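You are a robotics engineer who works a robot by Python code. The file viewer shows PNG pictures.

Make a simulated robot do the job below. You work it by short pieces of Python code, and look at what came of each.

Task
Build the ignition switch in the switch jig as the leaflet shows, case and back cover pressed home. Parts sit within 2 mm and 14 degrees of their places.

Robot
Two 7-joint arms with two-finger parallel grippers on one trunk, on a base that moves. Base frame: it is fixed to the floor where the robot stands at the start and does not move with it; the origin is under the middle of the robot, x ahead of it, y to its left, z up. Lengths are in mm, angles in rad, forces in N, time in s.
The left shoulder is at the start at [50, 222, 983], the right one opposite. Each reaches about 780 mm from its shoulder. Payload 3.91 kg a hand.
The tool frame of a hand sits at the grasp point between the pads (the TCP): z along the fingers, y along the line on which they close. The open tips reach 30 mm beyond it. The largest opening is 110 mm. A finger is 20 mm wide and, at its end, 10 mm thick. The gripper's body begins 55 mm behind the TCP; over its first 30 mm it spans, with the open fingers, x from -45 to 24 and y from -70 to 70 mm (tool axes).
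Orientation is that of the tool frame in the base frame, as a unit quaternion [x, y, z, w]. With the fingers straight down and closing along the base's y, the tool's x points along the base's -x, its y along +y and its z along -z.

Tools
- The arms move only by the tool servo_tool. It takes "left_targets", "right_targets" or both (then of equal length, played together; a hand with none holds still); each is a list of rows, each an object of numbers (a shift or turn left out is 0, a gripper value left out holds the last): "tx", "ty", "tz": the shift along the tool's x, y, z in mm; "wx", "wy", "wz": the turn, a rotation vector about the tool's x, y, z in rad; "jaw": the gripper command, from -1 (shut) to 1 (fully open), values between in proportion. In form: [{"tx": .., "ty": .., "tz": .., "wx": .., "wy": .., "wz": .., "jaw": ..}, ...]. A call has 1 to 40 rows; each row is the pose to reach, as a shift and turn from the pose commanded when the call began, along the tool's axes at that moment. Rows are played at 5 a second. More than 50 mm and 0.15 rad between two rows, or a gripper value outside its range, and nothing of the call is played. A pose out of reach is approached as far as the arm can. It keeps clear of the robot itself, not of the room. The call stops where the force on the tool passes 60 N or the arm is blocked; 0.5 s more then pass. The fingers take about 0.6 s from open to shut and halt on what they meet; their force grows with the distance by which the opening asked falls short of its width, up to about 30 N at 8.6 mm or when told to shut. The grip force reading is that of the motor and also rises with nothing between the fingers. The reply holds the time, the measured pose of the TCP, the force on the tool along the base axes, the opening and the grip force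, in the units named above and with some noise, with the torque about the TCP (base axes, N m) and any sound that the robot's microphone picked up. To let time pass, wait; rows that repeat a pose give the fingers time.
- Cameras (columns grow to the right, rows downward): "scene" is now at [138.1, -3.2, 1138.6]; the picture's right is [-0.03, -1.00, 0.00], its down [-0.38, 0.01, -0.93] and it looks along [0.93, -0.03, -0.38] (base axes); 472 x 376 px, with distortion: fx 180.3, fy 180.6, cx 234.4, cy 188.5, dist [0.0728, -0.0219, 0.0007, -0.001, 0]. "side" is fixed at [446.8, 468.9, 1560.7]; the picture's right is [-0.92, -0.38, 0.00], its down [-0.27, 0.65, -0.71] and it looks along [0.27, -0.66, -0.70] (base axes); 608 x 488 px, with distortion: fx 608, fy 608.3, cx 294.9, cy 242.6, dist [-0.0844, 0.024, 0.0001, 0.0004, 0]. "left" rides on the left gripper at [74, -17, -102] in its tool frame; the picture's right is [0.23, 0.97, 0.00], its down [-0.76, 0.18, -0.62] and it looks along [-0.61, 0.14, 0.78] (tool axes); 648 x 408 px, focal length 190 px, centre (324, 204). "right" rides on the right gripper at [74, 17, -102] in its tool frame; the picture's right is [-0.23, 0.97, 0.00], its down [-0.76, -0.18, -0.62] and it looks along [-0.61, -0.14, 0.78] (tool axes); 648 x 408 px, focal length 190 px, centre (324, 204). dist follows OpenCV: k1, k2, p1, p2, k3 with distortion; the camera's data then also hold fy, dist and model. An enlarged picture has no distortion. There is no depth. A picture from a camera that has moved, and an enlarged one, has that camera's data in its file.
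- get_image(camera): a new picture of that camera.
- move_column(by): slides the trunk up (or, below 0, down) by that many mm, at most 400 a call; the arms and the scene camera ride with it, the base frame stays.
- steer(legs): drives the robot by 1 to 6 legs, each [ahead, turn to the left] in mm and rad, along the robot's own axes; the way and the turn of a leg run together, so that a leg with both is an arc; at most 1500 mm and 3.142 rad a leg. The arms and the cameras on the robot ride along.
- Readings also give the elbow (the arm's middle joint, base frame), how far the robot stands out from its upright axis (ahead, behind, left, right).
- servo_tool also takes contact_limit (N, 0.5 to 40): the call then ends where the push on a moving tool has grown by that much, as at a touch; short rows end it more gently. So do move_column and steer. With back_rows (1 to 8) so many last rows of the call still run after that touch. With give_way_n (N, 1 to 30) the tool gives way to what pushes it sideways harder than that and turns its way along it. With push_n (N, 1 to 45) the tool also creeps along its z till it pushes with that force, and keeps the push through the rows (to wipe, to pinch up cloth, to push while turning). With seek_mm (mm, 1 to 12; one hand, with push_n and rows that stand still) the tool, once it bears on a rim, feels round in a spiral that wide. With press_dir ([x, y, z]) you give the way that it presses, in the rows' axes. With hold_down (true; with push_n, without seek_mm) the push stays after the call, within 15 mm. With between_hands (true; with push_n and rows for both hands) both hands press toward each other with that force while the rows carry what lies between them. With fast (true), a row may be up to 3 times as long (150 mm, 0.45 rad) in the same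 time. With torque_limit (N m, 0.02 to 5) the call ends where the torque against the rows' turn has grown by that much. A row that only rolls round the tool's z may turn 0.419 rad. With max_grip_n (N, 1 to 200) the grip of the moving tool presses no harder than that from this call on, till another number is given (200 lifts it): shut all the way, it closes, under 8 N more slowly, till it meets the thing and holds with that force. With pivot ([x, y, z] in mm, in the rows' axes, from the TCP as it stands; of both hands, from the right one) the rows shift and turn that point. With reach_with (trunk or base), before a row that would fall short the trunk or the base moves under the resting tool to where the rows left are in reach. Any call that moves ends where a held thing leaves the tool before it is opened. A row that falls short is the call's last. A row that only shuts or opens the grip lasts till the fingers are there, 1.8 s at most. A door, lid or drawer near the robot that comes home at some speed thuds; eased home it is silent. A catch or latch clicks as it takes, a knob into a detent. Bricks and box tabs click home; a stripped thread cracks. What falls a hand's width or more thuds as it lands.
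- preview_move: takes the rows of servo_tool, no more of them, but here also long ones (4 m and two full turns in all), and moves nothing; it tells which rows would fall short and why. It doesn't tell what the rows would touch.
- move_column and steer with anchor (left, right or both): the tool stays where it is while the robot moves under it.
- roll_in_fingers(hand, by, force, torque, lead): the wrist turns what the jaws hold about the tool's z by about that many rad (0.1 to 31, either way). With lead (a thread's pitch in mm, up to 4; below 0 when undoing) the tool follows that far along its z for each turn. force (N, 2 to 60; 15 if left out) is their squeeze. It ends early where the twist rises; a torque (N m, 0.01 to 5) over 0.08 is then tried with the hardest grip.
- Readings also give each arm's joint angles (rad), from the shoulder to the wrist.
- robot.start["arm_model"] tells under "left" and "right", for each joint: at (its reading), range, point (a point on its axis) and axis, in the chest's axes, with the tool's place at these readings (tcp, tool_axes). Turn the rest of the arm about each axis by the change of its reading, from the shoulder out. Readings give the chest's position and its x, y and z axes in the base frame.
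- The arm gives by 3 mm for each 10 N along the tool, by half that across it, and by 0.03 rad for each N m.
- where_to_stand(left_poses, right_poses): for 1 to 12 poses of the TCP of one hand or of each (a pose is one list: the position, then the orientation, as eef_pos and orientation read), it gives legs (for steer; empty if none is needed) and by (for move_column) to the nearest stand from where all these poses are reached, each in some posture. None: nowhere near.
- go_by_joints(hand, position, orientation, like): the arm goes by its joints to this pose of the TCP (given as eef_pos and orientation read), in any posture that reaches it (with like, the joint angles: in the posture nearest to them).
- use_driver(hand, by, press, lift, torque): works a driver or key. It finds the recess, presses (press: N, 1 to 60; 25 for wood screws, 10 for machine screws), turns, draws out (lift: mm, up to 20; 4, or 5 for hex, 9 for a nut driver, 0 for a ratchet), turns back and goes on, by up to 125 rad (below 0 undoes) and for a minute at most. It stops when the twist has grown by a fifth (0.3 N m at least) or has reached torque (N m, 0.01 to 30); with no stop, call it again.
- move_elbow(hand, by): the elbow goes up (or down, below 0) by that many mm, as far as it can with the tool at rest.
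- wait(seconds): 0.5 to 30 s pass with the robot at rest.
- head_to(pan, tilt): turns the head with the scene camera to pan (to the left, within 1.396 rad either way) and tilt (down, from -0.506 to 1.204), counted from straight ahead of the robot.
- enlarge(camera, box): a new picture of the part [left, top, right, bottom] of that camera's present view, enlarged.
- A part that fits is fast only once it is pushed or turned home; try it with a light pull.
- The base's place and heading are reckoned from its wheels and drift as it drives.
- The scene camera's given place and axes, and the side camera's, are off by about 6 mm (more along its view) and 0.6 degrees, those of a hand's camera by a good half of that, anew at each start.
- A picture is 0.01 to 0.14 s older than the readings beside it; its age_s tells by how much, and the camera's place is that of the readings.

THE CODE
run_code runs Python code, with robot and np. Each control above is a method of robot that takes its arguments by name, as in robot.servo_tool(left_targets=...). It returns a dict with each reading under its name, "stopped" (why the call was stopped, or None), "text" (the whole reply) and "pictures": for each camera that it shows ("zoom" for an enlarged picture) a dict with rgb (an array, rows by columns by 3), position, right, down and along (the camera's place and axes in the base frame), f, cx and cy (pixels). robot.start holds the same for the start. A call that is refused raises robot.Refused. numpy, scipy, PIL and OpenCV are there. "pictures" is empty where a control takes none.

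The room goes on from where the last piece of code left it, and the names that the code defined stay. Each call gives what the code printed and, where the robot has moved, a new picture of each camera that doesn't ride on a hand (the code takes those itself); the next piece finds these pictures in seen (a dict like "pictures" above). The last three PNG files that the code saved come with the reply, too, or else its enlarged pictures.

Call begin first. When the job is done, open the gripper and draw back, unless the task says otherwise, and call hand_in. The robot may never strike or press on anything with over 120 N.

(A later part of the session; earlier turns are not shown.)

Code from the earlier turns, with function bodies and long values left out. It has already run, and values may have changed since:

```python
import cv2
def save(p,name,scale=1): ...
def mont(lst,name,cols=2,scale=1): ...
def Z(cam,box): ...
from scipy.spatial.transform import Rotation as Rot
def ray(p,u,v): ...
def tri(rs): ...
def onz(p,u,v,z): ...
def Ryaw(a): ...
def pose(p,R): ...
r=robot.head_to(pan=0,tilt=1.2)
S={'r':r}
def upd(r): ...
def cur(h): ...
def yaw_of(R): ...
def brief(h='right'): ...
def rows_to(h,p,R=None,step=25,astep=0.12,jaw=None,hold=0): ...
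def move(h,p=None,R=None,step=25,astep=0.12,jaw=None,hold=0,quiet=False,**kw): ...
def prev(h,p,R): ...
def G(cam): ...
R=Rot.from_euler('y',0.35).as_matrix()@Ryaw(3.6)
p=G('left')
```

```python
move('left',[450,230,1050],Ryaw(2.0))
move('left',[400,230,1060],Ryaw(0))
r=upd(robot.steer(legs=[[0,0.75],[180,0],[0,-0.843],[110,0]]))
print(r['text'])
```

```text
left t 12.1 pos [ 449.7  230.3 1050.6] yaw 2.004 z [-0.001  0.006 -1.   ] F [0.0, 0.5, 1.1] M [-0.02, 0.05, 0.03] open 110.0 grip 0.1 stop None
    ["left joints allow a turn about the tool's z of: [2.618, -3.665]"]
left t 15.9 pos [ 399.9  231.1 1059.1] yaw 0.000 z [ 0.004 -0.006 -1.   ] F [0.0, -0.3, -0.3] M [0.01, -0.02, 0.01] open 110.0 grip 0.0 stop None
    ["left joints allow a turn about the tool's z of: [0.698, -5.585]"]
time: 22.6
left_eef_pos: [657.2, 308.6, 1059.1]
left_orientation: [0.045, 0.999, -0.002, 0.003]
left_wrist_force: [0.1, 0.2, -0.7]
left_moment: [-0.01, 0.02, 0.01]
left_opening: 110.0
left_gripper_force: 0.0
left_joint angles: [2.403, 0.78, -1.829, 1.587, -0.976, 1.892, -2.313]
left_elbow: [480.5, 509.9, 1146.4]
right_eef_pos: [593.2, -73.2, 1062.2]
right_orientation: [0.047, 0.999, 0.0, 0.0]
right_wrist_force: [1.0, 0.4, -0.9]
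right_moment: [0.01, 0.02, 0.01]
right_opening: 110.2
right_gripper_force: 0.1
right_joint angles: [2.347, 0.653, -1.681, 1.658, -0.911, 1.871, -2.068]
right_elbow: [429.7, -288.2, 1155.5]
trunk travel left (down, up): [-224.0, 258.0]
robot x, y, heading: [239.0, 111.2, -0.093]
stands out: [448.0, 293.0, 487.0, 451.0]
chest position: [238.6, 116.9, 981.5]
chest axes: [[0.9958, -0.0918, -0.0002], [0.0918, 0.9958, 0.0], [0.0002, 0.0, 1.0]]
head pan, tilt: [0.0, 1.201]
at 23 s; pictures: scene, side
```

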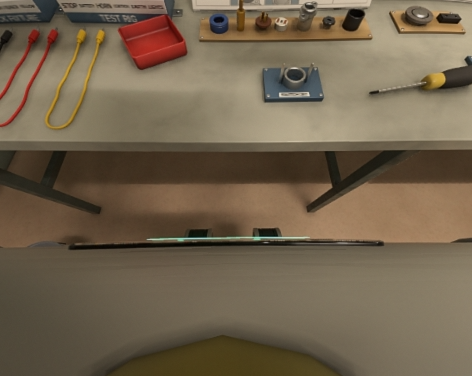

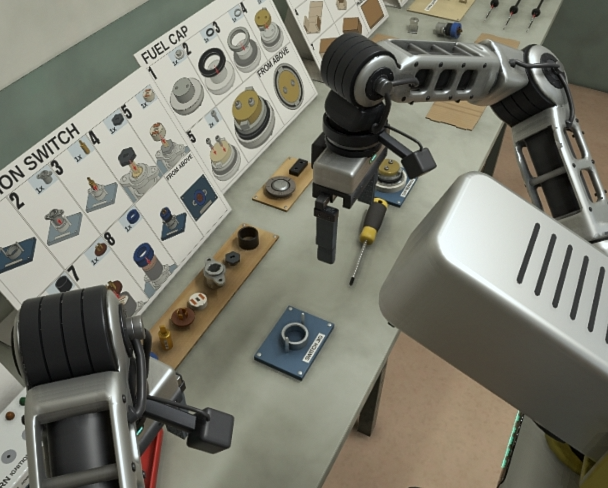

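```python
sc=seen['scene']; print(sc['position'], onz(sc,236,141,793), onz(sc,236,238,950))
r=upd(robot.steer(legs=[[65,0]]))
r=upd(robot.head_to(pan=-0.3,tilt=0.75))
print(r['text'])
```

```text
[ 335.4  107.1 1070.2] [534.443  85.764 793.   ] [347.703 104.919 950.   ]
time: 25.1
left_eef_pos: [720.8, 303.6, 1058.9]
left_orientation: [0.045, 0.999, -0.002, 0.003]
left_wrist_force: [0.0, -0.4, -0.4]
left_moment: [-0.03, -0.01, 0.04]
left_opening: 110.0
left_gripper_force: 0.0
left_joint angles: [2.403, 0.78, -1.829, 1.587, -0.976, 1.892, -2.313]
left_elbow: [541.8, 509.1, 1144.7]
right_eef_pos: [658.0, -79.4, 1060.8]
right_orientation: [0.047, 0.999, 0.0, 0.0]
right_wrist_force: [-0.4, -0.3, 0.2]
right_moment: [-0.01, -0.02, -0.01]
right_opening: 110.2
right_gripper_force: 0.1
right_joint angles: [2.349, 0.653, -1.681, 1.658, -0.911, 1.871, -2.068]
right_elbow: [494.1, -296.3, 1157.7]
trunk travel left (down, up): [-224.0, 258.0]
robot x, y, heading: [300.7, 110.4, -0.091]
stands out: [448.0, 293.0, 487.0, 452.0]
chest position: [301.1, 110.3, 982.8]
chest axes: [[0.9958, -0.0912, 0.0], [0.0912, 0.9958, 0.0], [0.0, 0.0, 1.0]]
head pan, tilt: [-0.3, 0.75]
at 25 s; pictures: scene, side
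```

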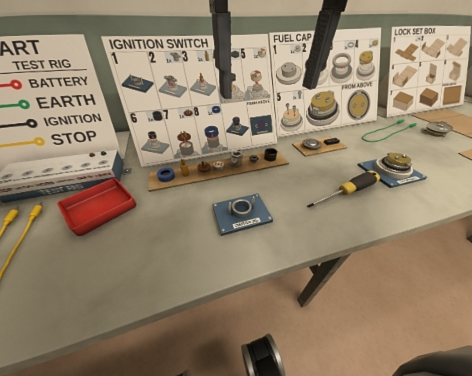

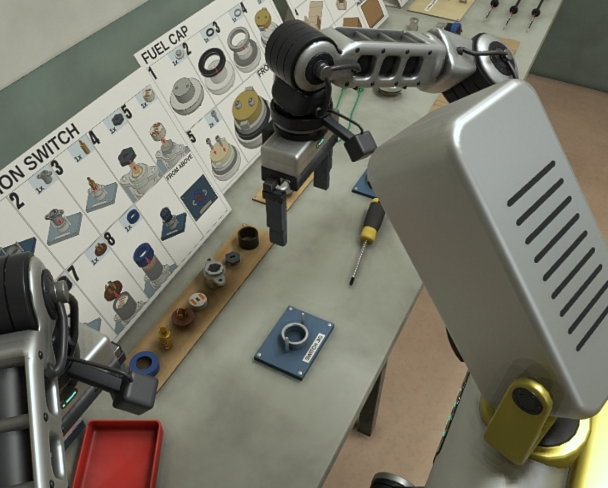

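```python
sc=seen['scene']
s0=robot.start['pictures']['scene']
sd=robot.start['pictures']['side']
print('TL',tri([ray(sc,101,36),ray(s0,198,133)]))
print('BL',tri([ray(sc,141,166),ray(sd,82,381)]))
print('BR',tri([ray(sc,277,143),ray(sd,231,211)]))
print('TR',tri([ray(sc,268,33),ray(sd,142,64)]))
move('right',[640,-160,1060],Ryaw(-0.093))
mont([Z('scene',b) for b in ([105,45,185,109],[165,45,245,109],[205,45,285,109],[120,100,200,164],[170,95,250,159],[210,90,290,154])],'a.png',cols=3)
```

```text
TL (array([1014.117,  137.535, 1062.156]), [2.66, 2.66])
BL (array([910.984, 149.951, 804.273]), [7.03, 7.03])
BR (array([ 888.12 , -279.67 ,  793.201]), [2.6, 2.6])
TR (array([1040.428, -290.458, 1063.925]), [2.7, 2.7])
right t 26.3 pos [ 640.1 -158.8 1060.3] yaw -0.092 z [ 0.002 -0.    -1.   ] F [-0.3, 0.1, -0.1] M [0.0, -0.03, 0.02] open 110.2 grip 0.1 stop None
    ["right joints allow a turn about the tool's z of: [5.585, -0.698]"]
at 26 s; pictures: scene, side, a.png
```

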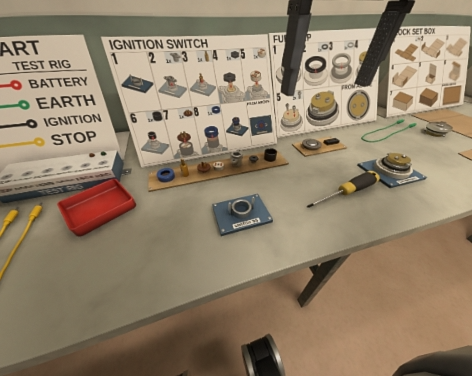

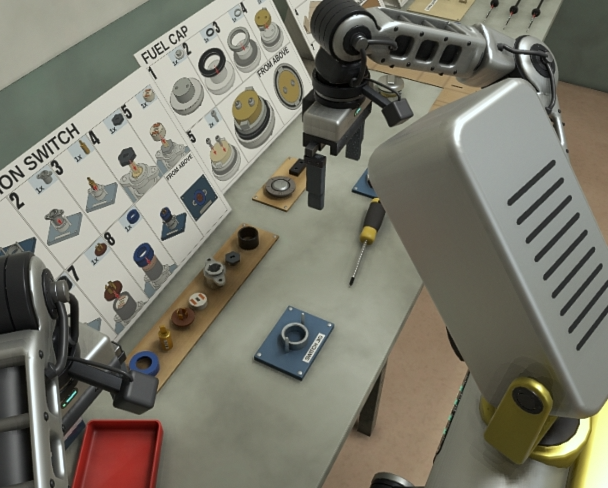

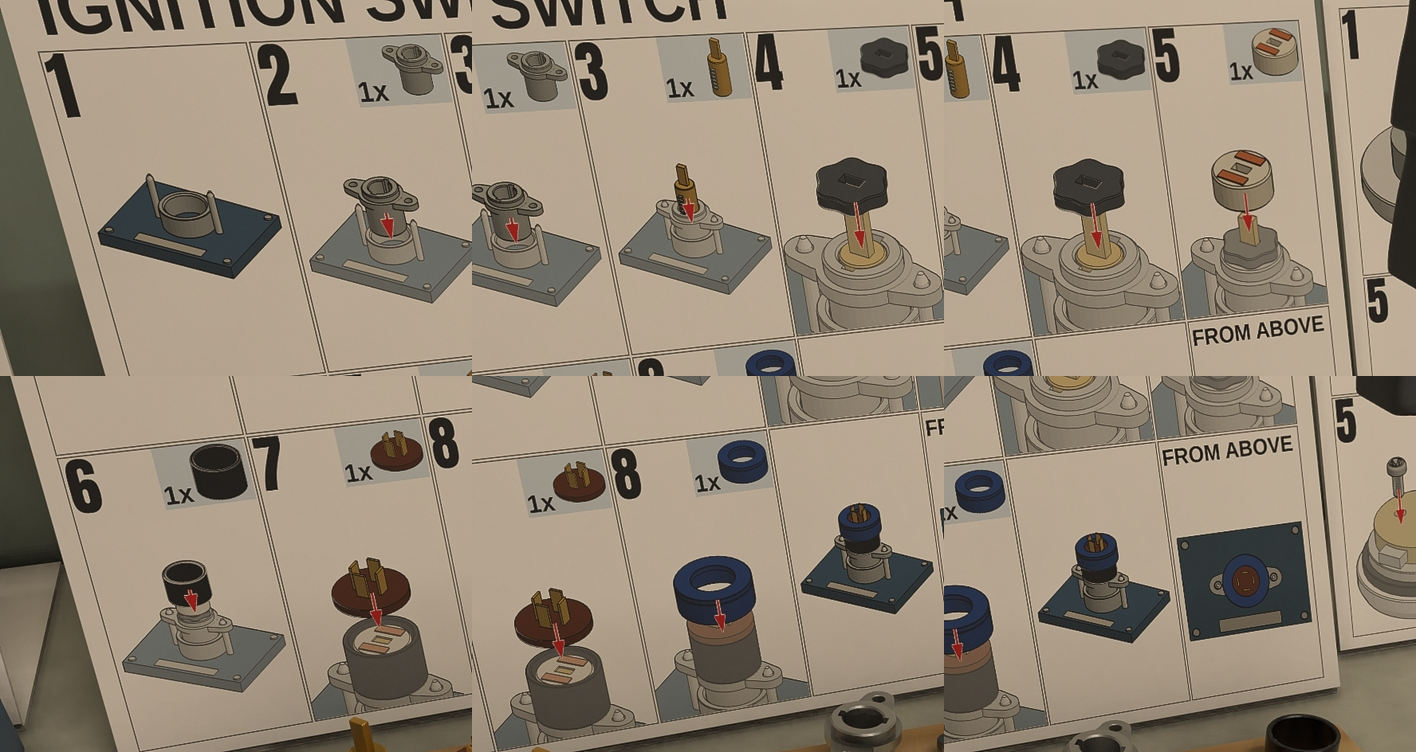

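```python
Y0=-0.093
def proj(p,X):
    X=np.atleast_2d(np.array(X,float))-np.array(p['position'])
    z=X@np.array(p['along']); x=X@np.array(p['right'])/z; y=X@np.array(p['down'])/z
    d=p.get('dist')
    if d is not None and np.any(np.array(d)!=0):
        k1,k2,p1,p2,k3=d; r2=x*x+y*y; g=1+k1*r2+k2*r2**2+k3*r2**3
        x,y=x*g+2*p1*x*y+p2*(r2+2*x*x),y*g+p1*(r2+2*y*y)+2*p2*x*y
    return np.stack([p['cx']+p['f']*x,p['cy']+(p.get('fy') or p['f'])*y],1)
SZ={'left':(648,408),'right':(648,408),'scene':(472,376),'side':(608,488)}
def look(cam,X,zoom=6):
    p=G(cam); u,v=proj(p,X)[0]; W,H=SZ[cam]; w,h=W/zoom,H/zoom
    l=np.clip(u-w/2,0,W-w); t=np.clip(v-h/2,0,H-h)
    z=Z(cam,[l,t,l+w,t+h]); z=dict(z); z['cam']=cam
    if cam in('left','right'): z['tcp']=cur(cam)
    return z
move('right',[680,-50,915],Ryaw(Y0),hold=2)
p=G('right');save(p,'a.png',1.5)
z=look('right',[675,-45,810],4);save(z,'b.png',2)
print({k:v for k,v in z.items() if k!='rgb'})
```

```text
right t 28.3 pos [679.8 -50.1 916. ] yaw -0.094 z [ 0.  0. -1.] F [0.8, -0.5, 0.2] M [0.01, -0.02, -0.02] open 110.2 grip 0.1 stop None
    ["right joints allow a turn about the tool's z of: [5.411, -1.047]"]
{'position': array([ 608.8,  -26.6, 1017.6]), 'right': array([ 0.316,  0.949, -0.002]), 'down': array([ 0.743, -0.246,  0.623]), 'along': array([ 0.59 , -0.198, -0.782]), 'f': 760.2, 'cx': 308.0, 'cy': 484.0, 'age_s': 0.135, 'cam': 'right', 'tcp': (array([679.8, -50.1, 916. ]), array([[-0.996,  0.094,  0.   ],
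       [ 0.094,  0.996,  0.   ],
       [ 0.   ,  0.   , -1.   ]]))}
at 28 s; pictures: scene, side, a.png, b.png
```

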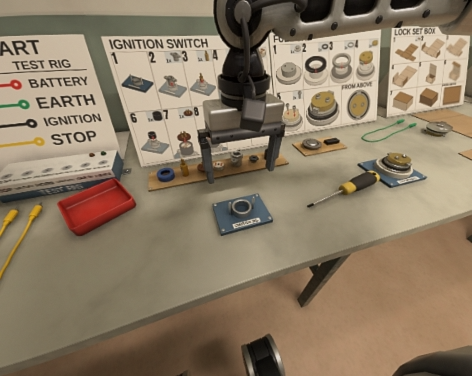

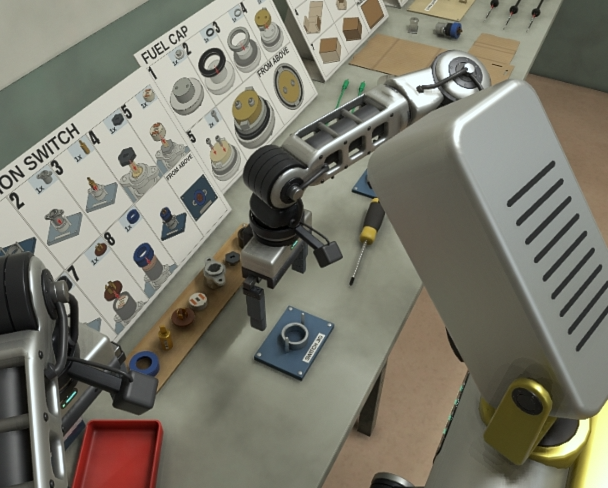

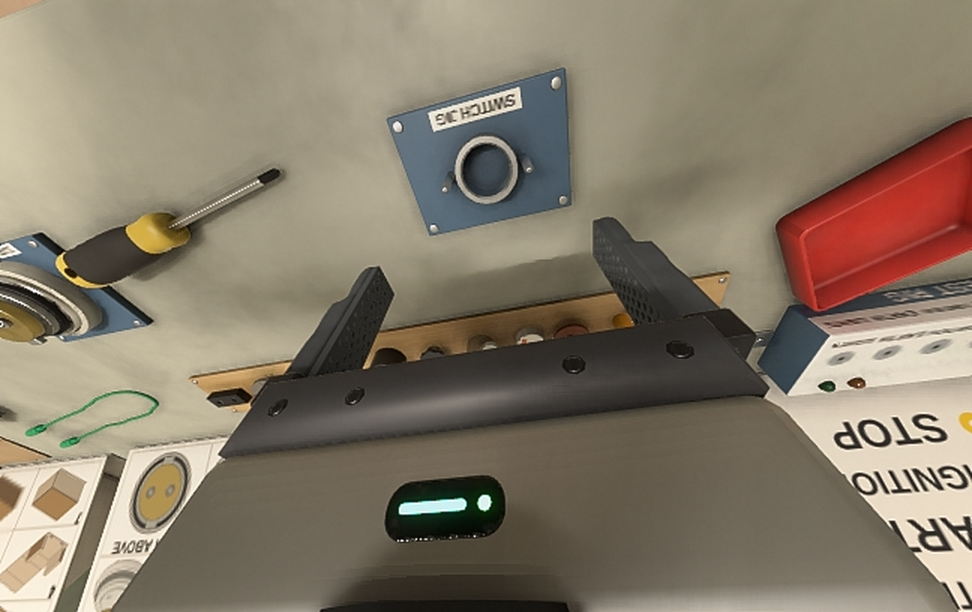

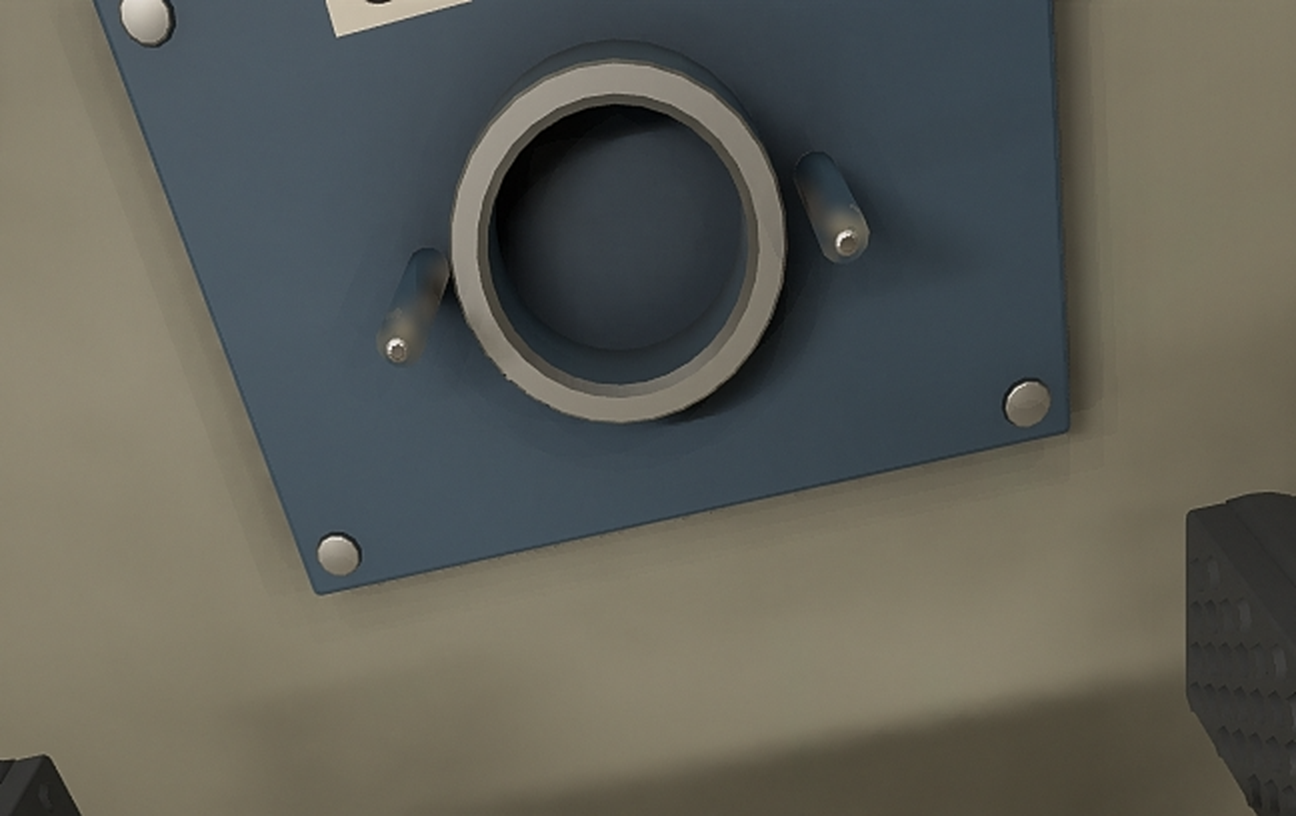

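```python
J=np.array([655,-41,805.])
V=[]
def view_at(h,X,yaw,dz,off=(0,0),tilt=(0,0),zoom=2.6):
    R=Ryaw(yaw)@Rot.from_rotvec([tilt[0],tilt[1],0]).as_matrix()
    p=np.array(X)-R@np.array([off[0],off[1],dz])
    move(h,p,R,hold=3,quiet=True)
    return look(h,X,zoom)
for yaw,dz,off,tilt in [(-0.093,110,(0,0),(0,0)),(-0.093,170,(20,0),(0,0)),(0.6,110,(0,0),(0,0)),(-0.093,120,(30,0),(0,-0.3)),(-0.8,110,(0,0),(0,0)),(-1.66,110,(0,0),(0,0)),(-1.66,125,(25,0),(0.25,0)),(-2.45,110,(0,0),(0,0)),(-3.23,110,(0,0),(0,0)),(-3.23,160,(30,0),(0,0)),(-1.66,130,(30,0),(-0.25,0)),(-0.093,105,(30,20),(0,0))]:
    V.append(view_at('right',J,yaw,dz,off,tilt)); 
brief()
mont(V,'a.png',cols=3,scale=0.7)
```

```text
right t 52.9 pos [683.  -63.9 910.2] yaw -0.088 z [ 0.002 -0.004 -1.   ] F [0.5, 0.0, 1.6] M [0.0, 0.0, 0.03] open 110.2 grip 0.1 stop None
    ["right joints allow a turn about the tool's z of: [5.411, -1.047]"]
at 53 s; pictures: scene, side, a.png
```

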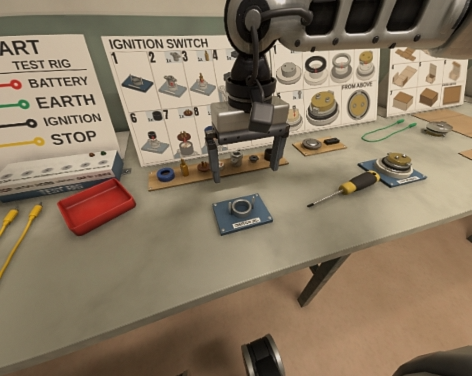

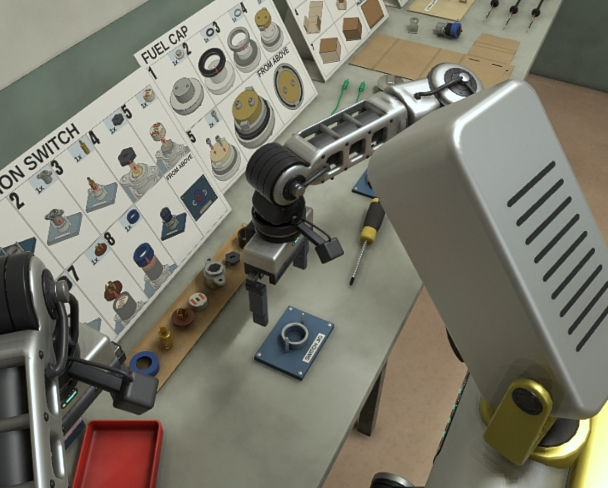

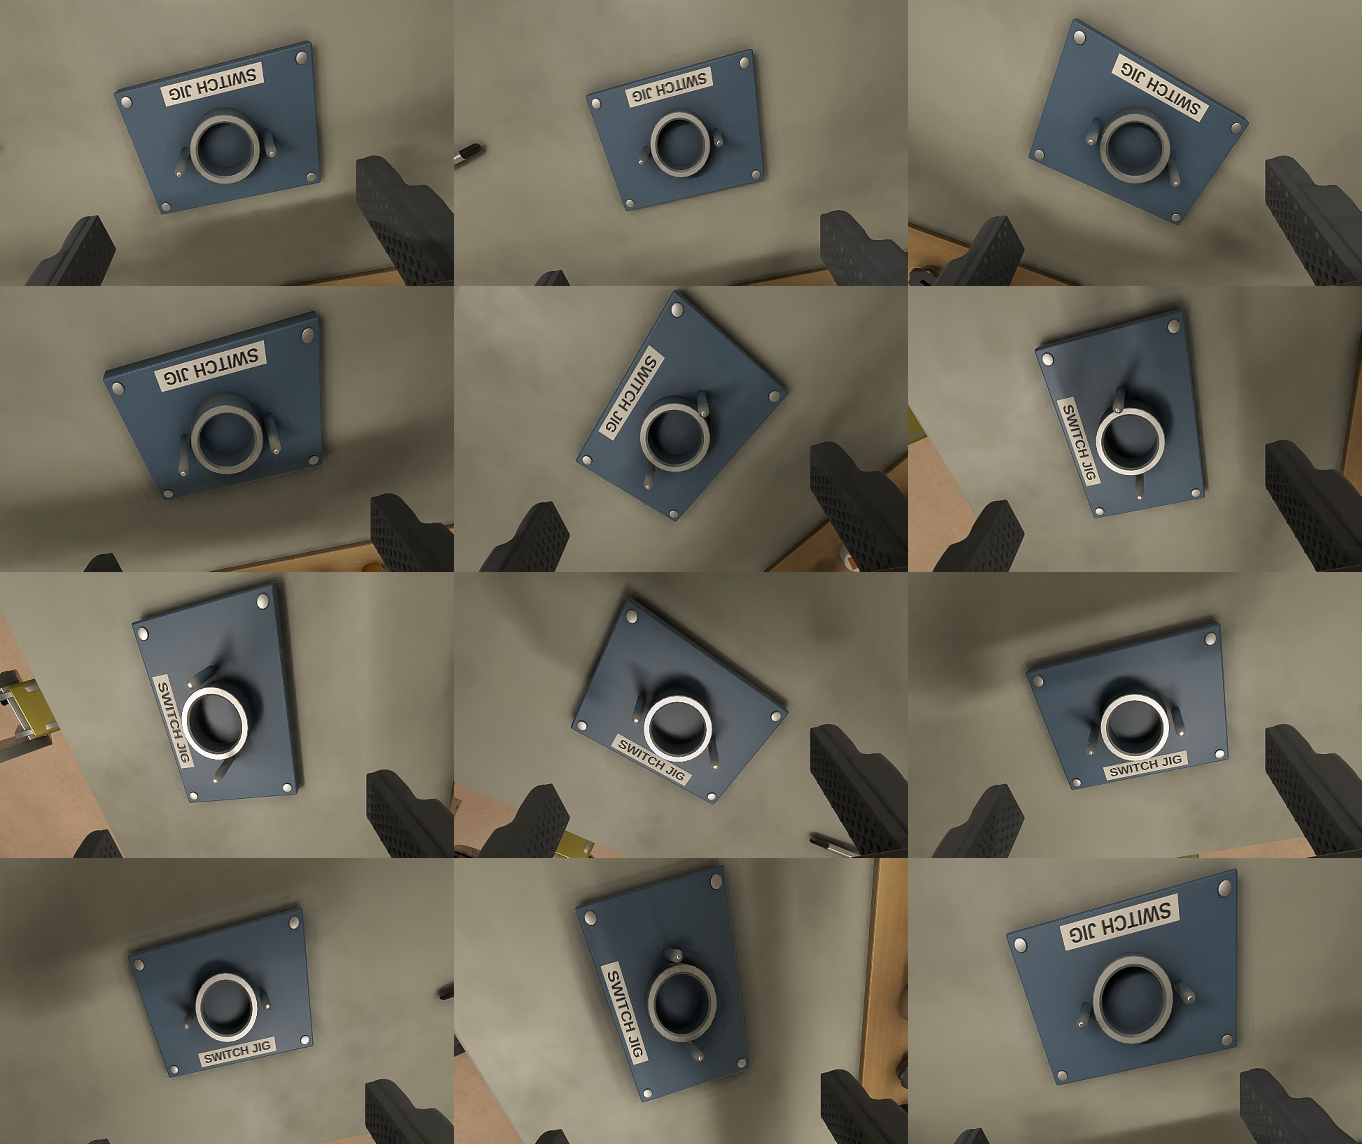

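```python
from scipy.optimize import least_squares
from scipy import ndimage as ndi
CAL={'right':np.zeros(6),'left':np.zeros(6)}
def fix(p,cal=None):
    # camera with the mount correction (in the camera's own axes)
    if p.get('fixed') or p.get('cam') not in CAL: return p
    c=CAL[p['cam']] if cal is None else cal
    M=np.stack([p['right'],p['down'],p['along']],1)
    U,_,Vt=np.linalg.svd(M);M=U@Vt
    q=dict(p); q['position']=np.array(p['position'])+M@c[:3]
    M=M@Rot.from_rotvec(c[3:6]).as_matrix()
    q['right'],q['down'],q['along']=M.T; q['fixed']=True
    return q
EX=np.array([np.cos(Y0),np.sin(Y0),0]);EY=np.array([-np.sin(Y0),np.cos(Y0),0]);EZ=np.array([0,0,1.])
def o2w(C,half,res,u,v,eu=None,ev=None):
    eu=-EY if eu is None else eu; ev=-EX if ev is None else ev
    u=np.asarray(u,float);v=np.asarray(v,float)
    return np.array(C,float)+(u[...,None]*res-half)*eu+(v[...,None]*res-half)*ev
def ortho(p,C,half=60,res=0.2,eu=None,ev=None):
    p=fix(p); n=int(round(2*half/res))+1
    uu,vv=np.meshgrid(np.arange(n),np.arange(n))
    X=o2w(C,half,res,uu,vv,eu,ev).reshape(-1,3)
    m=proj(p,X).reshape(n,n,2).astype(np.float32)
    return cv2.remap(p['rgb'],m[...,0],m[...,1],cv2.INTER_CUBIC)
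mont([ortho(v,J,65,0.3) for v in V],'a.png',cols=4,scale=0.8)
```

```text
at 53 s; pictures: a.png
```

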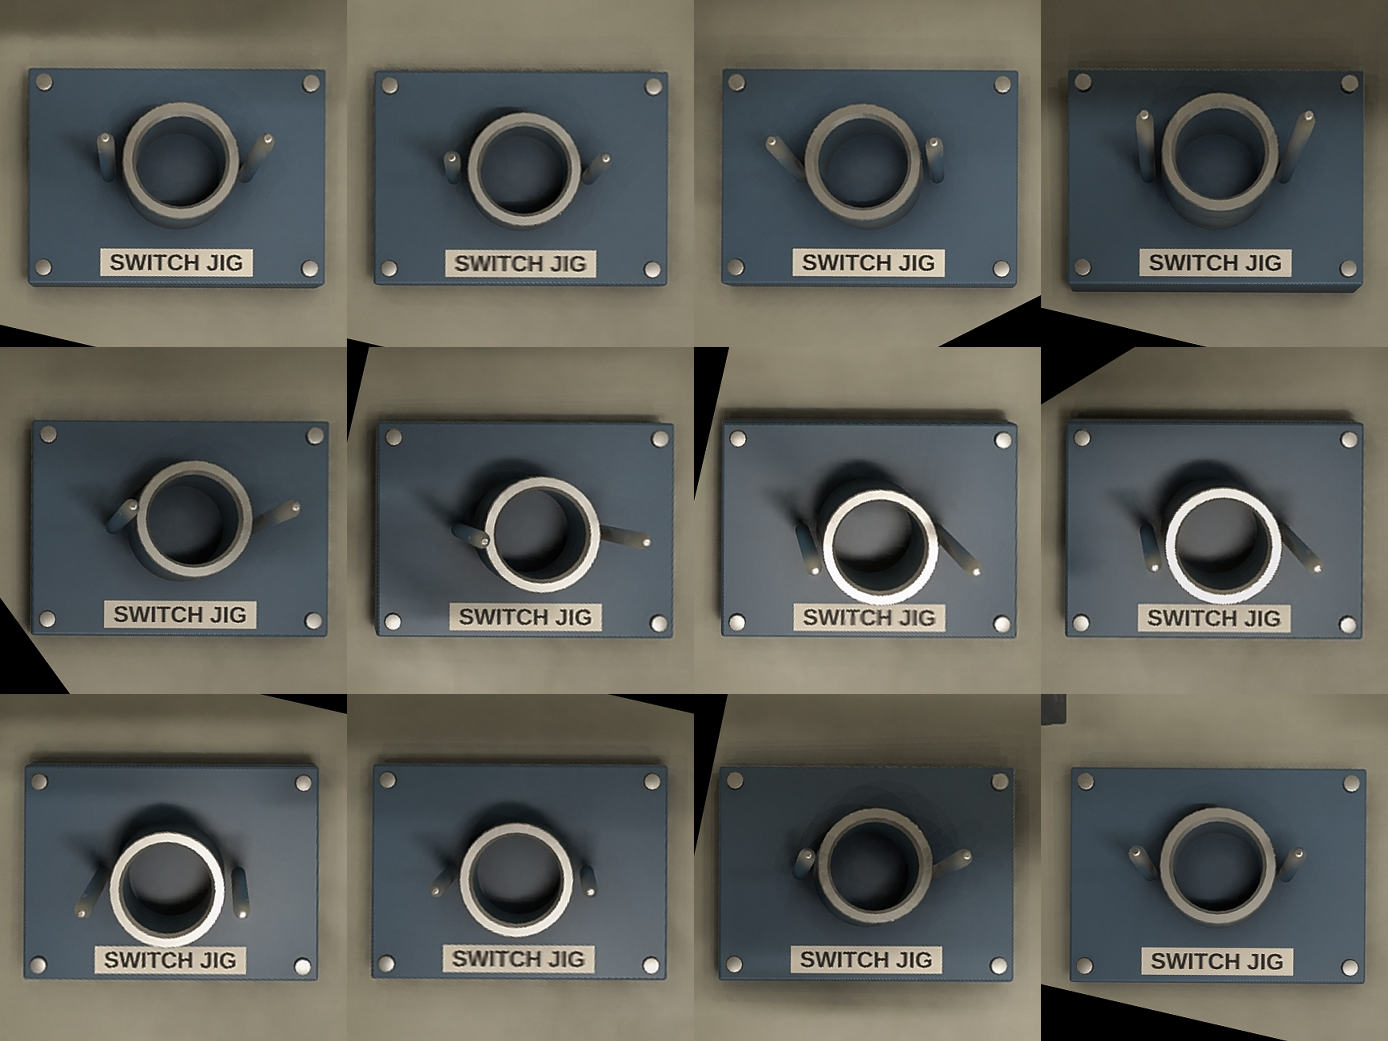

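```python
def subpix(c):
    y,x=np.unravel_index(np.argmax(c),c.shape)
    dx=dy=0
    if 0<x<c.shape[1]-1: dx=0.5*(c[y,x-1]-c[y,x+1])/(c[y,x-1]-2*c[y,x]+c[y,x+1])
    if 0<y<c.shape[0]-1: dy=0.5*(c[y-1,x]-c[y+1,x])/(c[y-1,x]-2*c[y,x]+c[y+1,x])
    return x+dx,y+dy,c.max()
res=0.15;half=65
ref=cv2.cvtColor(ortho(V[11],J,half,res),cv2.COLOR_RGB2GRAY).astype(np.float32)
k=0.3/0.8/res
def feats(v):
    O=ortho(v,J,half,res); g=cv2.cvtColor(O,cv2.COLOR_RGB2GRAY).astype(np.float32); out={}
    for n,(cu,cv_) in {'l1':(123*k,267*k),'l2':(232*k,267*k)}.items():
        cu,cv_=int(cu),int(cv_)
        T=ref[cv_-42:cv_+43,cu-65:cu+66]; W=g[cv_-82:cv_+83,cu-105:cu+106]
        x,y,s=subpix(cv2.matchTemplate(W,T,cv2.TM_CCOEFF_NORMED))
        if s>0.6: out[n]=(cu-40+x,cv_-40+y)
    rb=ndi.gaussian_filter((O[...,0].astype(float)+5)/(O[...,2].astype(float)+5),1)
    for n,(cu,cv_) in {'FL':(43*k,86*k),'FR':(311*k,87*k),'NL':(41*k,271*k),'NR':(309*k,272*k)}.items():
        cu,cv_=int(cu),int(cv_)
        yy,xx=np.mgrid[-28:29,-28:29]; T=(np.hypot(xx,yy)<20).astype(np.float32)
        W=np.clip(rb[cv_-50:cv_+51,cu-50:cu+51],0.75,0.98).astype(np.float32)
        x,y,s=subpix(cv2.matchTemplate(W,T,cv2.TM_CCOEFF_NORMED))
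        if s>0.6: out[n]=(cu-22+x,cv_-22+y)
    return {n:proj(fix(v),o2w(J,half,res,*uv))[0] for n,uv in out.items()}
F=[feats(v) for v in V]
tips=[((105,139),(268,139)),((452,158),(606,158)),((771,143),(935,143)),((1144,115),(1309,115)),((133,507),(296,508)),((485,541),(646,541)),((812,570),(976,571)),((1154,567),(1317,568)),((81,914),(243,915)),((435,891),(590,892)),((809,855),(967,856)),((1134,853),(1299,854))]
for i,(a_,b_) in enumerate(tips):
    for n,t in (('pL',a_),('pR',b_)):
        u=(t[0]-347*(i%4)+0.5)/0.8-0.5;v_=(t[1]-347*(i//4)+0.5)/0.8-0.5
        F[i][n]=proj(fix(V[i]),o2w(J,65,0.3,u,v_))[0]
names=['l1','l2','FL','FR','NL','NR','pL','pR']
def bundle(V,F,names,X0=None,fixX=False):
    if X0 is None: X0=np.array([tri([ray(fix(v),*f[n]) for v,f in zip(V,F) if n in f])[0] for n in names])
    nv=len(V)
    def fun(x,split=False):
        cal=x[:6];X=X0 if fixX else x[6:6+3*len(names)].reshape(-1,3);N=x[6+3*len(names):].reshape(nv,6);e=[]
        for v,f,nz in zip(V,F,N):
            q=fix(v,cal+nz)
            for j,n in enumerate(names):
                if n in f: e+=list((proj(q,X[j])[0]-f[n])/(0.7 if n[0]=='p' else 0.35))
        if split: return np.array(e),N
        return np.r_[e,(N[:,:3]/0.15).ravel(),(N[:,3:]/0.001).ravel(),cal[:3]/4,cal[3:]/0.007]
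    s=least_squares(fun,np.r_[np.zeros(6),X0.ravel(),np.zeros(6*nv)],x_scale='jac',loss='soft_l1')
    e,N=fun(s.x,True); cov=np.linalg.pinv(s.jac.T@s.jac)
    print('cal',s.x[:3],s.x[3:6]*1000,'sd',np.sqrt(np.diag(cov))[:6]*[1,1,1,1e3,1e3,1e3],'rms',e.std()); print(N*[1,1,1,1e3,1e3,1e3])
    return s.x[:6],dict(zip(names,s.x[6:6+3*len(names)].reshape(-1,3)))
print([len(f) for f in F])
calR,JP=bundle(V,F,names)
for n in JP: print(n,JP[n])
```

```text
[8, 8, 8, 8, 8, 8, 8, 8, 8, 8, 8, 8]
cal [ 0.591 -0.27   3.776] [ 3.674  3.027 -4.752] sd [0.49  0.701 1.083 1.935 3.605 4.15 ] rms 0.917366648171654
[[-0.096 -0.183  0.123  1.361 -0.847 -0.201]
 [-0.135 -0.059 -0.048  1.153 -4.043 -0.51 ]
 [ 0.001  0.036  0.095 -0.318 -0.181  0.134]
 [-0.379 -0.019  0.022 -0.476 -1.783 -0.67 ]
 [ 0.321 -0.127  0.045  1.478  2.142  0.422]
 [ 0.001 -0.123 -0.118  2.453 -0.142  0.588]
 [-0.085  0.027 -0.294  0.485 -1.335 -0.685]
 [ 0.029 -0.015  0.17   0.143  0.692 -0.311]
 [ 0.081  0.201 -0.271 -3.356  1.259  0.039]
 [ 0.01   0.02   0.072 -0.746  0.314 -0.204]
 [ 0.029  0.102 -0.045 -1.513  0.187  0.991]
 [ 0.199  0.164  0.033 -0.992  2.408  0.461]]
l1 [623.345 -18.943 808.99 ]
l2 [619.958 -58.248 808.965]
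FL [690.519   3.622 809.407]
FR [681.595 -92.047 809.304]
NL [624.029   9.851 809.516]
NR [615.137 -85.822 809.34 ]
pL [654.799 -16.725 842.615]
pR [650.328 -65.727 842.537]
at 53 s; pictures: none, as the robot has not moved
```

```python
for yaw,dz,off in [(-0.093,110,(-60,0)),(-0.093,110,(-20,110)),(-0.093,110,(50,110)),(-0.093,110,(70,0)),(-0.093,110,(50,-110)),(-0.093,110,(0,-110)),(-0.093,75,(20,0)),(-0.093,230,(20,0))]:
    V.append(view_at('right',J,yaw,dz,off,(0,0),zoom=2.6 if dz>80 else 2.2)); F.append(feats(V[-1]))
print([len(f) for f in F])
calR,JP=bundle(V,F,names)
for n in JP: print(n,JP[n])
mont([ortho(v,J,65,0.3) for v in V[12:]],'a.png',cols=4,scale=0.8)
```

```text
[8, 8, 8, 8, 8, 8, 8, 8, 8, 8, 8, 8, 5, 6, 4, 4, 6, 6, 6, 6]
cal [1.427 0.491 0.898] [ 1.662 -1.978 -1.554] sd [0.268 0.566 0.703 1.495 1.295 1.295] rms 0.9236307897383922
[[-0.125 -0.222  0.092  2.46  -1.106 -0.144]
 [-0.122 -0.007 -0.202  1.061 -4.092 -0.527]
 [-0.009 -0.042  0.035  0.642 -0.292  0.325]
 [-0.513  0.017  0.015 -0.81  -1.448 -1.006]
 [ 0.253 -0.143  0.051  2.551  1.983  0.472]
 [-0.018 -0.133 -0.099  3.401 -0.304  0.534]
 [-0.092  0.058 -0.231  0.184 -1.496 -0.776]
 [ 0.024 -0.067  0.111  0.796  0.741 -0.217]
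 [ 0.079  0.174 -0.251 -2.469  1.483  0.154]
 [ 0.022  0.115 -0.023 -1.506  0.509 -0.141]
 [-0.011  0.165 -0.084 -2.358 -0.078  0.486]
 [ 0.064  0.193  0.051 -1.217  1.011  0.029]
 [-0.176  0.006  0.039 -0.357 -2.802 -0.628]
 [ 2.032 -0.004  0.072 -0.207  0.908  0.063]
 [-0.124 -0.052  0.074 -0.006 -1.061 -4.231]
 [ 0.05  -0.156 -0.005  1.655  0.581  0.223]
 [ 0.003 -0.013 -0.097  0.303 -3.917  0.567]
 [-0.002  0.073  0.526 -3.766  0.975  0.425]
 [ 0.366 -0.012 -0.005  0.305  1.306  1.525]
 [ 0.023  0.046  0.022 -0.975  0.528 -0.07 ]]
l1 [622.943 -18.493 808.936]
l2 [619.29  -58.331 808.947]
FL [691.172   4.016 809.426]
FR [681.651 -93.037 809.036]
NL [623.81   10.72  809.391]
NR [614.247 -86.258 809.315]
pL [654.868 -16.411 842.849]
pR [650.089 -66.08  842.798]
at 66 s; pictures: scene, side, a.png
```

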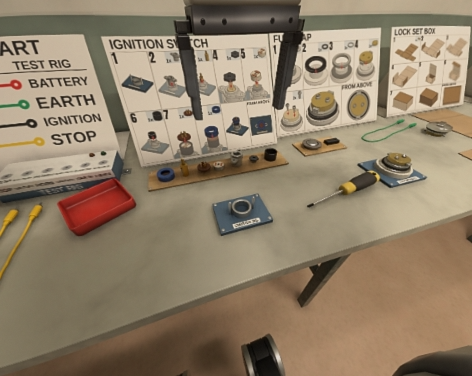

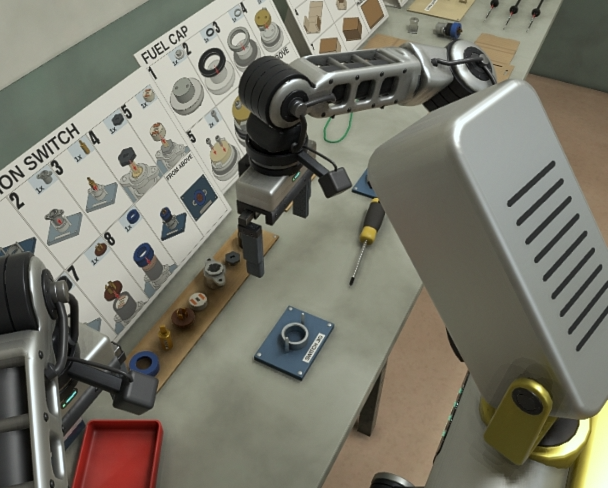

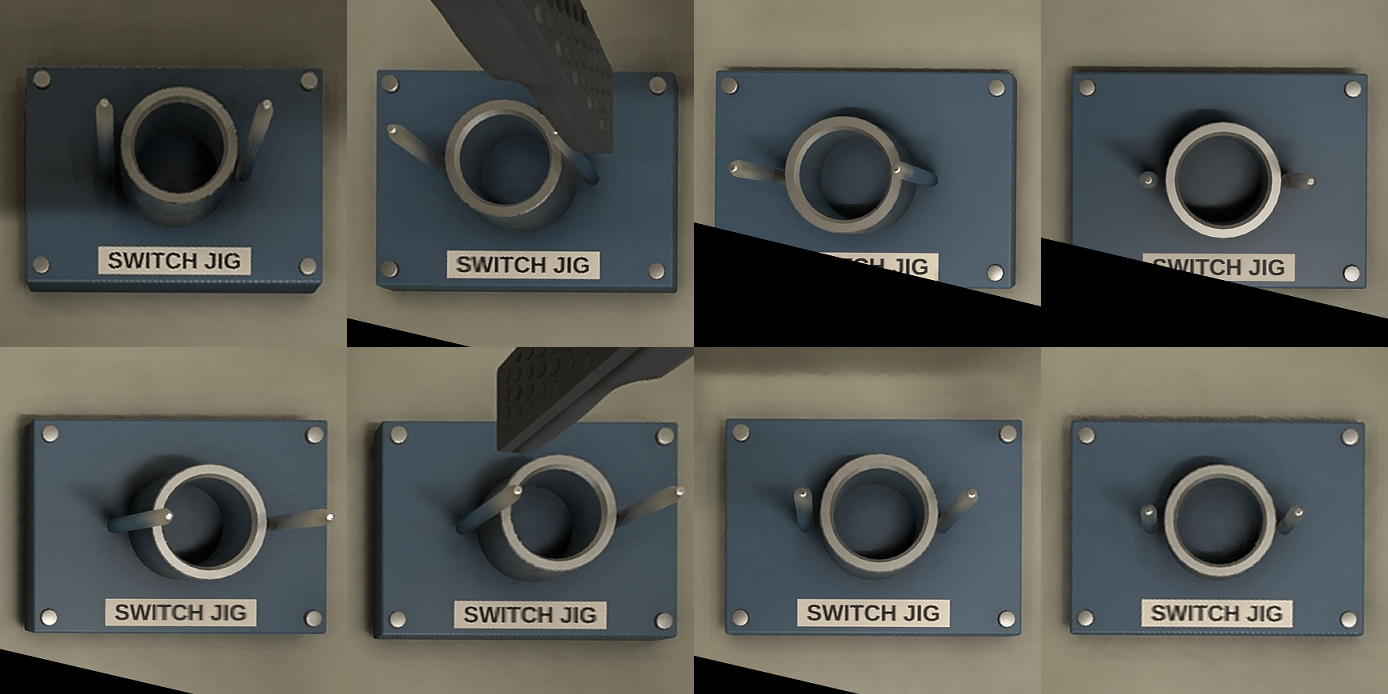

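```python
CAL['right']=calR
J=np.array([652.6,-41.3,809.])
ref=None
def jigshift(v):
    f=feats(v); q=fix(v)
    d=np.array([onz(q,*f[n],JP[n][2])-JP[n] for n in f])
    return d.mean(0)[:2]
J_old=np.array([655,-41,805.]); 
ref=cv2.cvtColor(ortho(V[11],J_old,half,res),cv2.COLOR_RGB2GRAY).astype(np.float32)
```

```text
at 66 s; pictures: none, as the robot has not moved
```

```python
def w2o(C,half,res,X):
    d=np.array(X)-np.array(C); return ((d@-EY)+half)/res,((d@-EX)+half)/res
Oref=cv2.cvtColor(ortho(V[11],J,half,res),cv2.COLOR_RGB2GRAY).astype(np.float32)
TPL={}
for n in('l1','l2'):
    u,v_=w2o(J,half,res,onz(fix(V[11]),*F[11][n],J[2])); TPL[n]=cv2.getRectSubPix(Oref,(131,85),(float(u),float(v_)))
def feats(v):
    O=ortho(v,J,half,res); g=cv2.cvtColor(O,cv2.COLOR_RGB2GRAY).astype(np.float32); out={}
    for n in('l1','l2'):
        cu,cv_=map(int,w2o(J,half,res,JP[n]))
        W=g[cv_-82:cv_+83,cu-105:cu+106]
        x,y,s=subpix(cv2.matchTemplate(W,TPL[n],cv2.TM_CCOEFF_NORMED))
        if s>0.7: out[n]=(cu-40+x,cv_-40+y)
    rb=ndi.gaussian_filter((O[...,0].astype(float)+5)/(O[...,2].astype(float)+5),1)
    for n in('FL','FR','NL','NR'):
        cu,cv_=map(int,w2o(J,half,res,JP[n]))
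        yy,xx=np.mgrid[-28:29,-28:29]; T=(np.hypot(xx,yy)<20).astype(np.float32)
        W=np.clip(rb[cv_-60:cv_+61,cu-60:cu+61],0.75,0.98).astype(np.float32)
        x,y,s=subpix(cv2.matchTemplate(W,T,cv2.TM_CCOEFF_NORMED))
        if s>0.7: out[n]=(cu-32+x,cv_-32+y)
    return {n:proj(fix(v),o2w(J,half,res,*uv))[0] for n,uv in out.items()}
Pt=np.array([660,-41,900.])
for d in [(30,0,0),(-30,0,0),(0,30,0),(0,-30,0),(0,0,30)]:
    move('right',Pt+d,Ryaw(Y0),quiet=True)
    move('right',Pt,Ryaw(Y0),quiet=True)
    for i in range(3):
        if i: upd(robot.wait(seconds=0.5))
        v=look('right',J,2.4); print(d,cur('right')[0],S['r']['right_orientation'],v['position'],v['along'].tolist(),jigshift(v))
```

```text
(30, 0, 0) [658.1 -41.  901.9] [0.049, 0.999, 0.001, 0.002] [ 588.4  -15.9 1002.7] [0.5932, -0.1983, -0.7803] [-0.259  0.749]
(30, 0, 0) [658.  -41.2 901.7] [0.049, 0.999, 0.001, 0.001] [ 588.4  -16.1 1002.5] [0.5927, -0.198, -0.7807] [-0.52   0.398]
(30, 0, 0) [658.1 -41.2 901.6] [0.049, 0.999, 0.001, 0.001] [ 588.5  -16.1 1002.5] [0.5924, -0.1981, -0.7809] [-0.459  0.4  ]
(-30, 0, 0) [661.1 -41.8 899.7] [0.045, 0.999, -0.003, -0.001] [ 588.3  -17.5 1001.5] [0.5906, -0.2004, -0.7817] [-0.705 -0.442]
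(-30, 0, 0) [660.8 -41.7 899.7] [0.045, 0.999, -0.003, 0.0] [ 587.8  -17.4 1001.3] [0.592, -0.2003, -0.7807] [-1.27  -0.146]
(-30, 0, 0) [660.7 -41.7 899.8] [0.045, 0.999, -0.003, 0.0] [ 588.9  -17.1 1002.6] [0.5914, -0.2005, -0.7811] [ 0.044 -0.065]
(0, 30, 0) [659.9 -40.8 901.9] [0.044, 0.999, 0.002, -0.002] [ 589.1  -17.7 1003.3] [0.5871, -0.1908, -0.7867] [-0.963  0.145]
(0, 30, 0) [659.8 -40.8 901.6] [0.047, 0.999, 0.0, 0.0] [ 589.6  -15.8 1002.4] [0.5914, -0.1983, -0.7816] [0.441 0.503]
(0, 30, 0) [659.8 -40.8 901.6] [0.047, 0.999, 0.001, 0.0] [ 589.6  -15.8 1002.5] [0.591, -0.1979, -0.782] [0.522 0.588]
(0, -30, 0) [659.8 -39.3 898.3] [0.047, 0.999, 0.0, 0.001] [588.2 -15.  999.4] [0.5902, -0.1977, -0.7827] [-1.116  0.152]
(0, -30, 0) [659.7 -39.6 898.1] [0.047, 0.999, 0.001, 0.001] [588.1 -15.4 999.3] [0.5899, -0.1967, -0.7832] [-1.017  0.263]
(0, -30, 0) [659.7 -39.7 898.1] [0.047, 0.999, 0.001, 0.001] [588.1 -15.4 999.3] [0.5897, -0.1968, -0.7832] [-1.038  0.34 ]
(0, 0, 30) [661.3 -42.9 899.5] [0.047, 0.999, 0.0, 0.0] [ 590.3  -17.4 1000.7] [0.592, -0.1982, -0.7811] [0.365 0.445]
(0, 0, 30) [661.6 -41.9 897.9] [0.047, 0.999, 0.0, 0.0] [ 588.8  -18.  1000.1] [0.5922, -0.1983, -0.781] [-0.861 -0.268]
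(0, 0, 30) [661.6 -41.9 898. ] [0.047, 0.999, 0.0, 0.0] [ 588.8  -17.9 1000.2] [0.5923, -0.1983, -0.781] [-0.835 -0.24 ]
at 80 s; pictures: scene, side, 161_zoom.png, 164_zoom.png, 167_zoom.png
```

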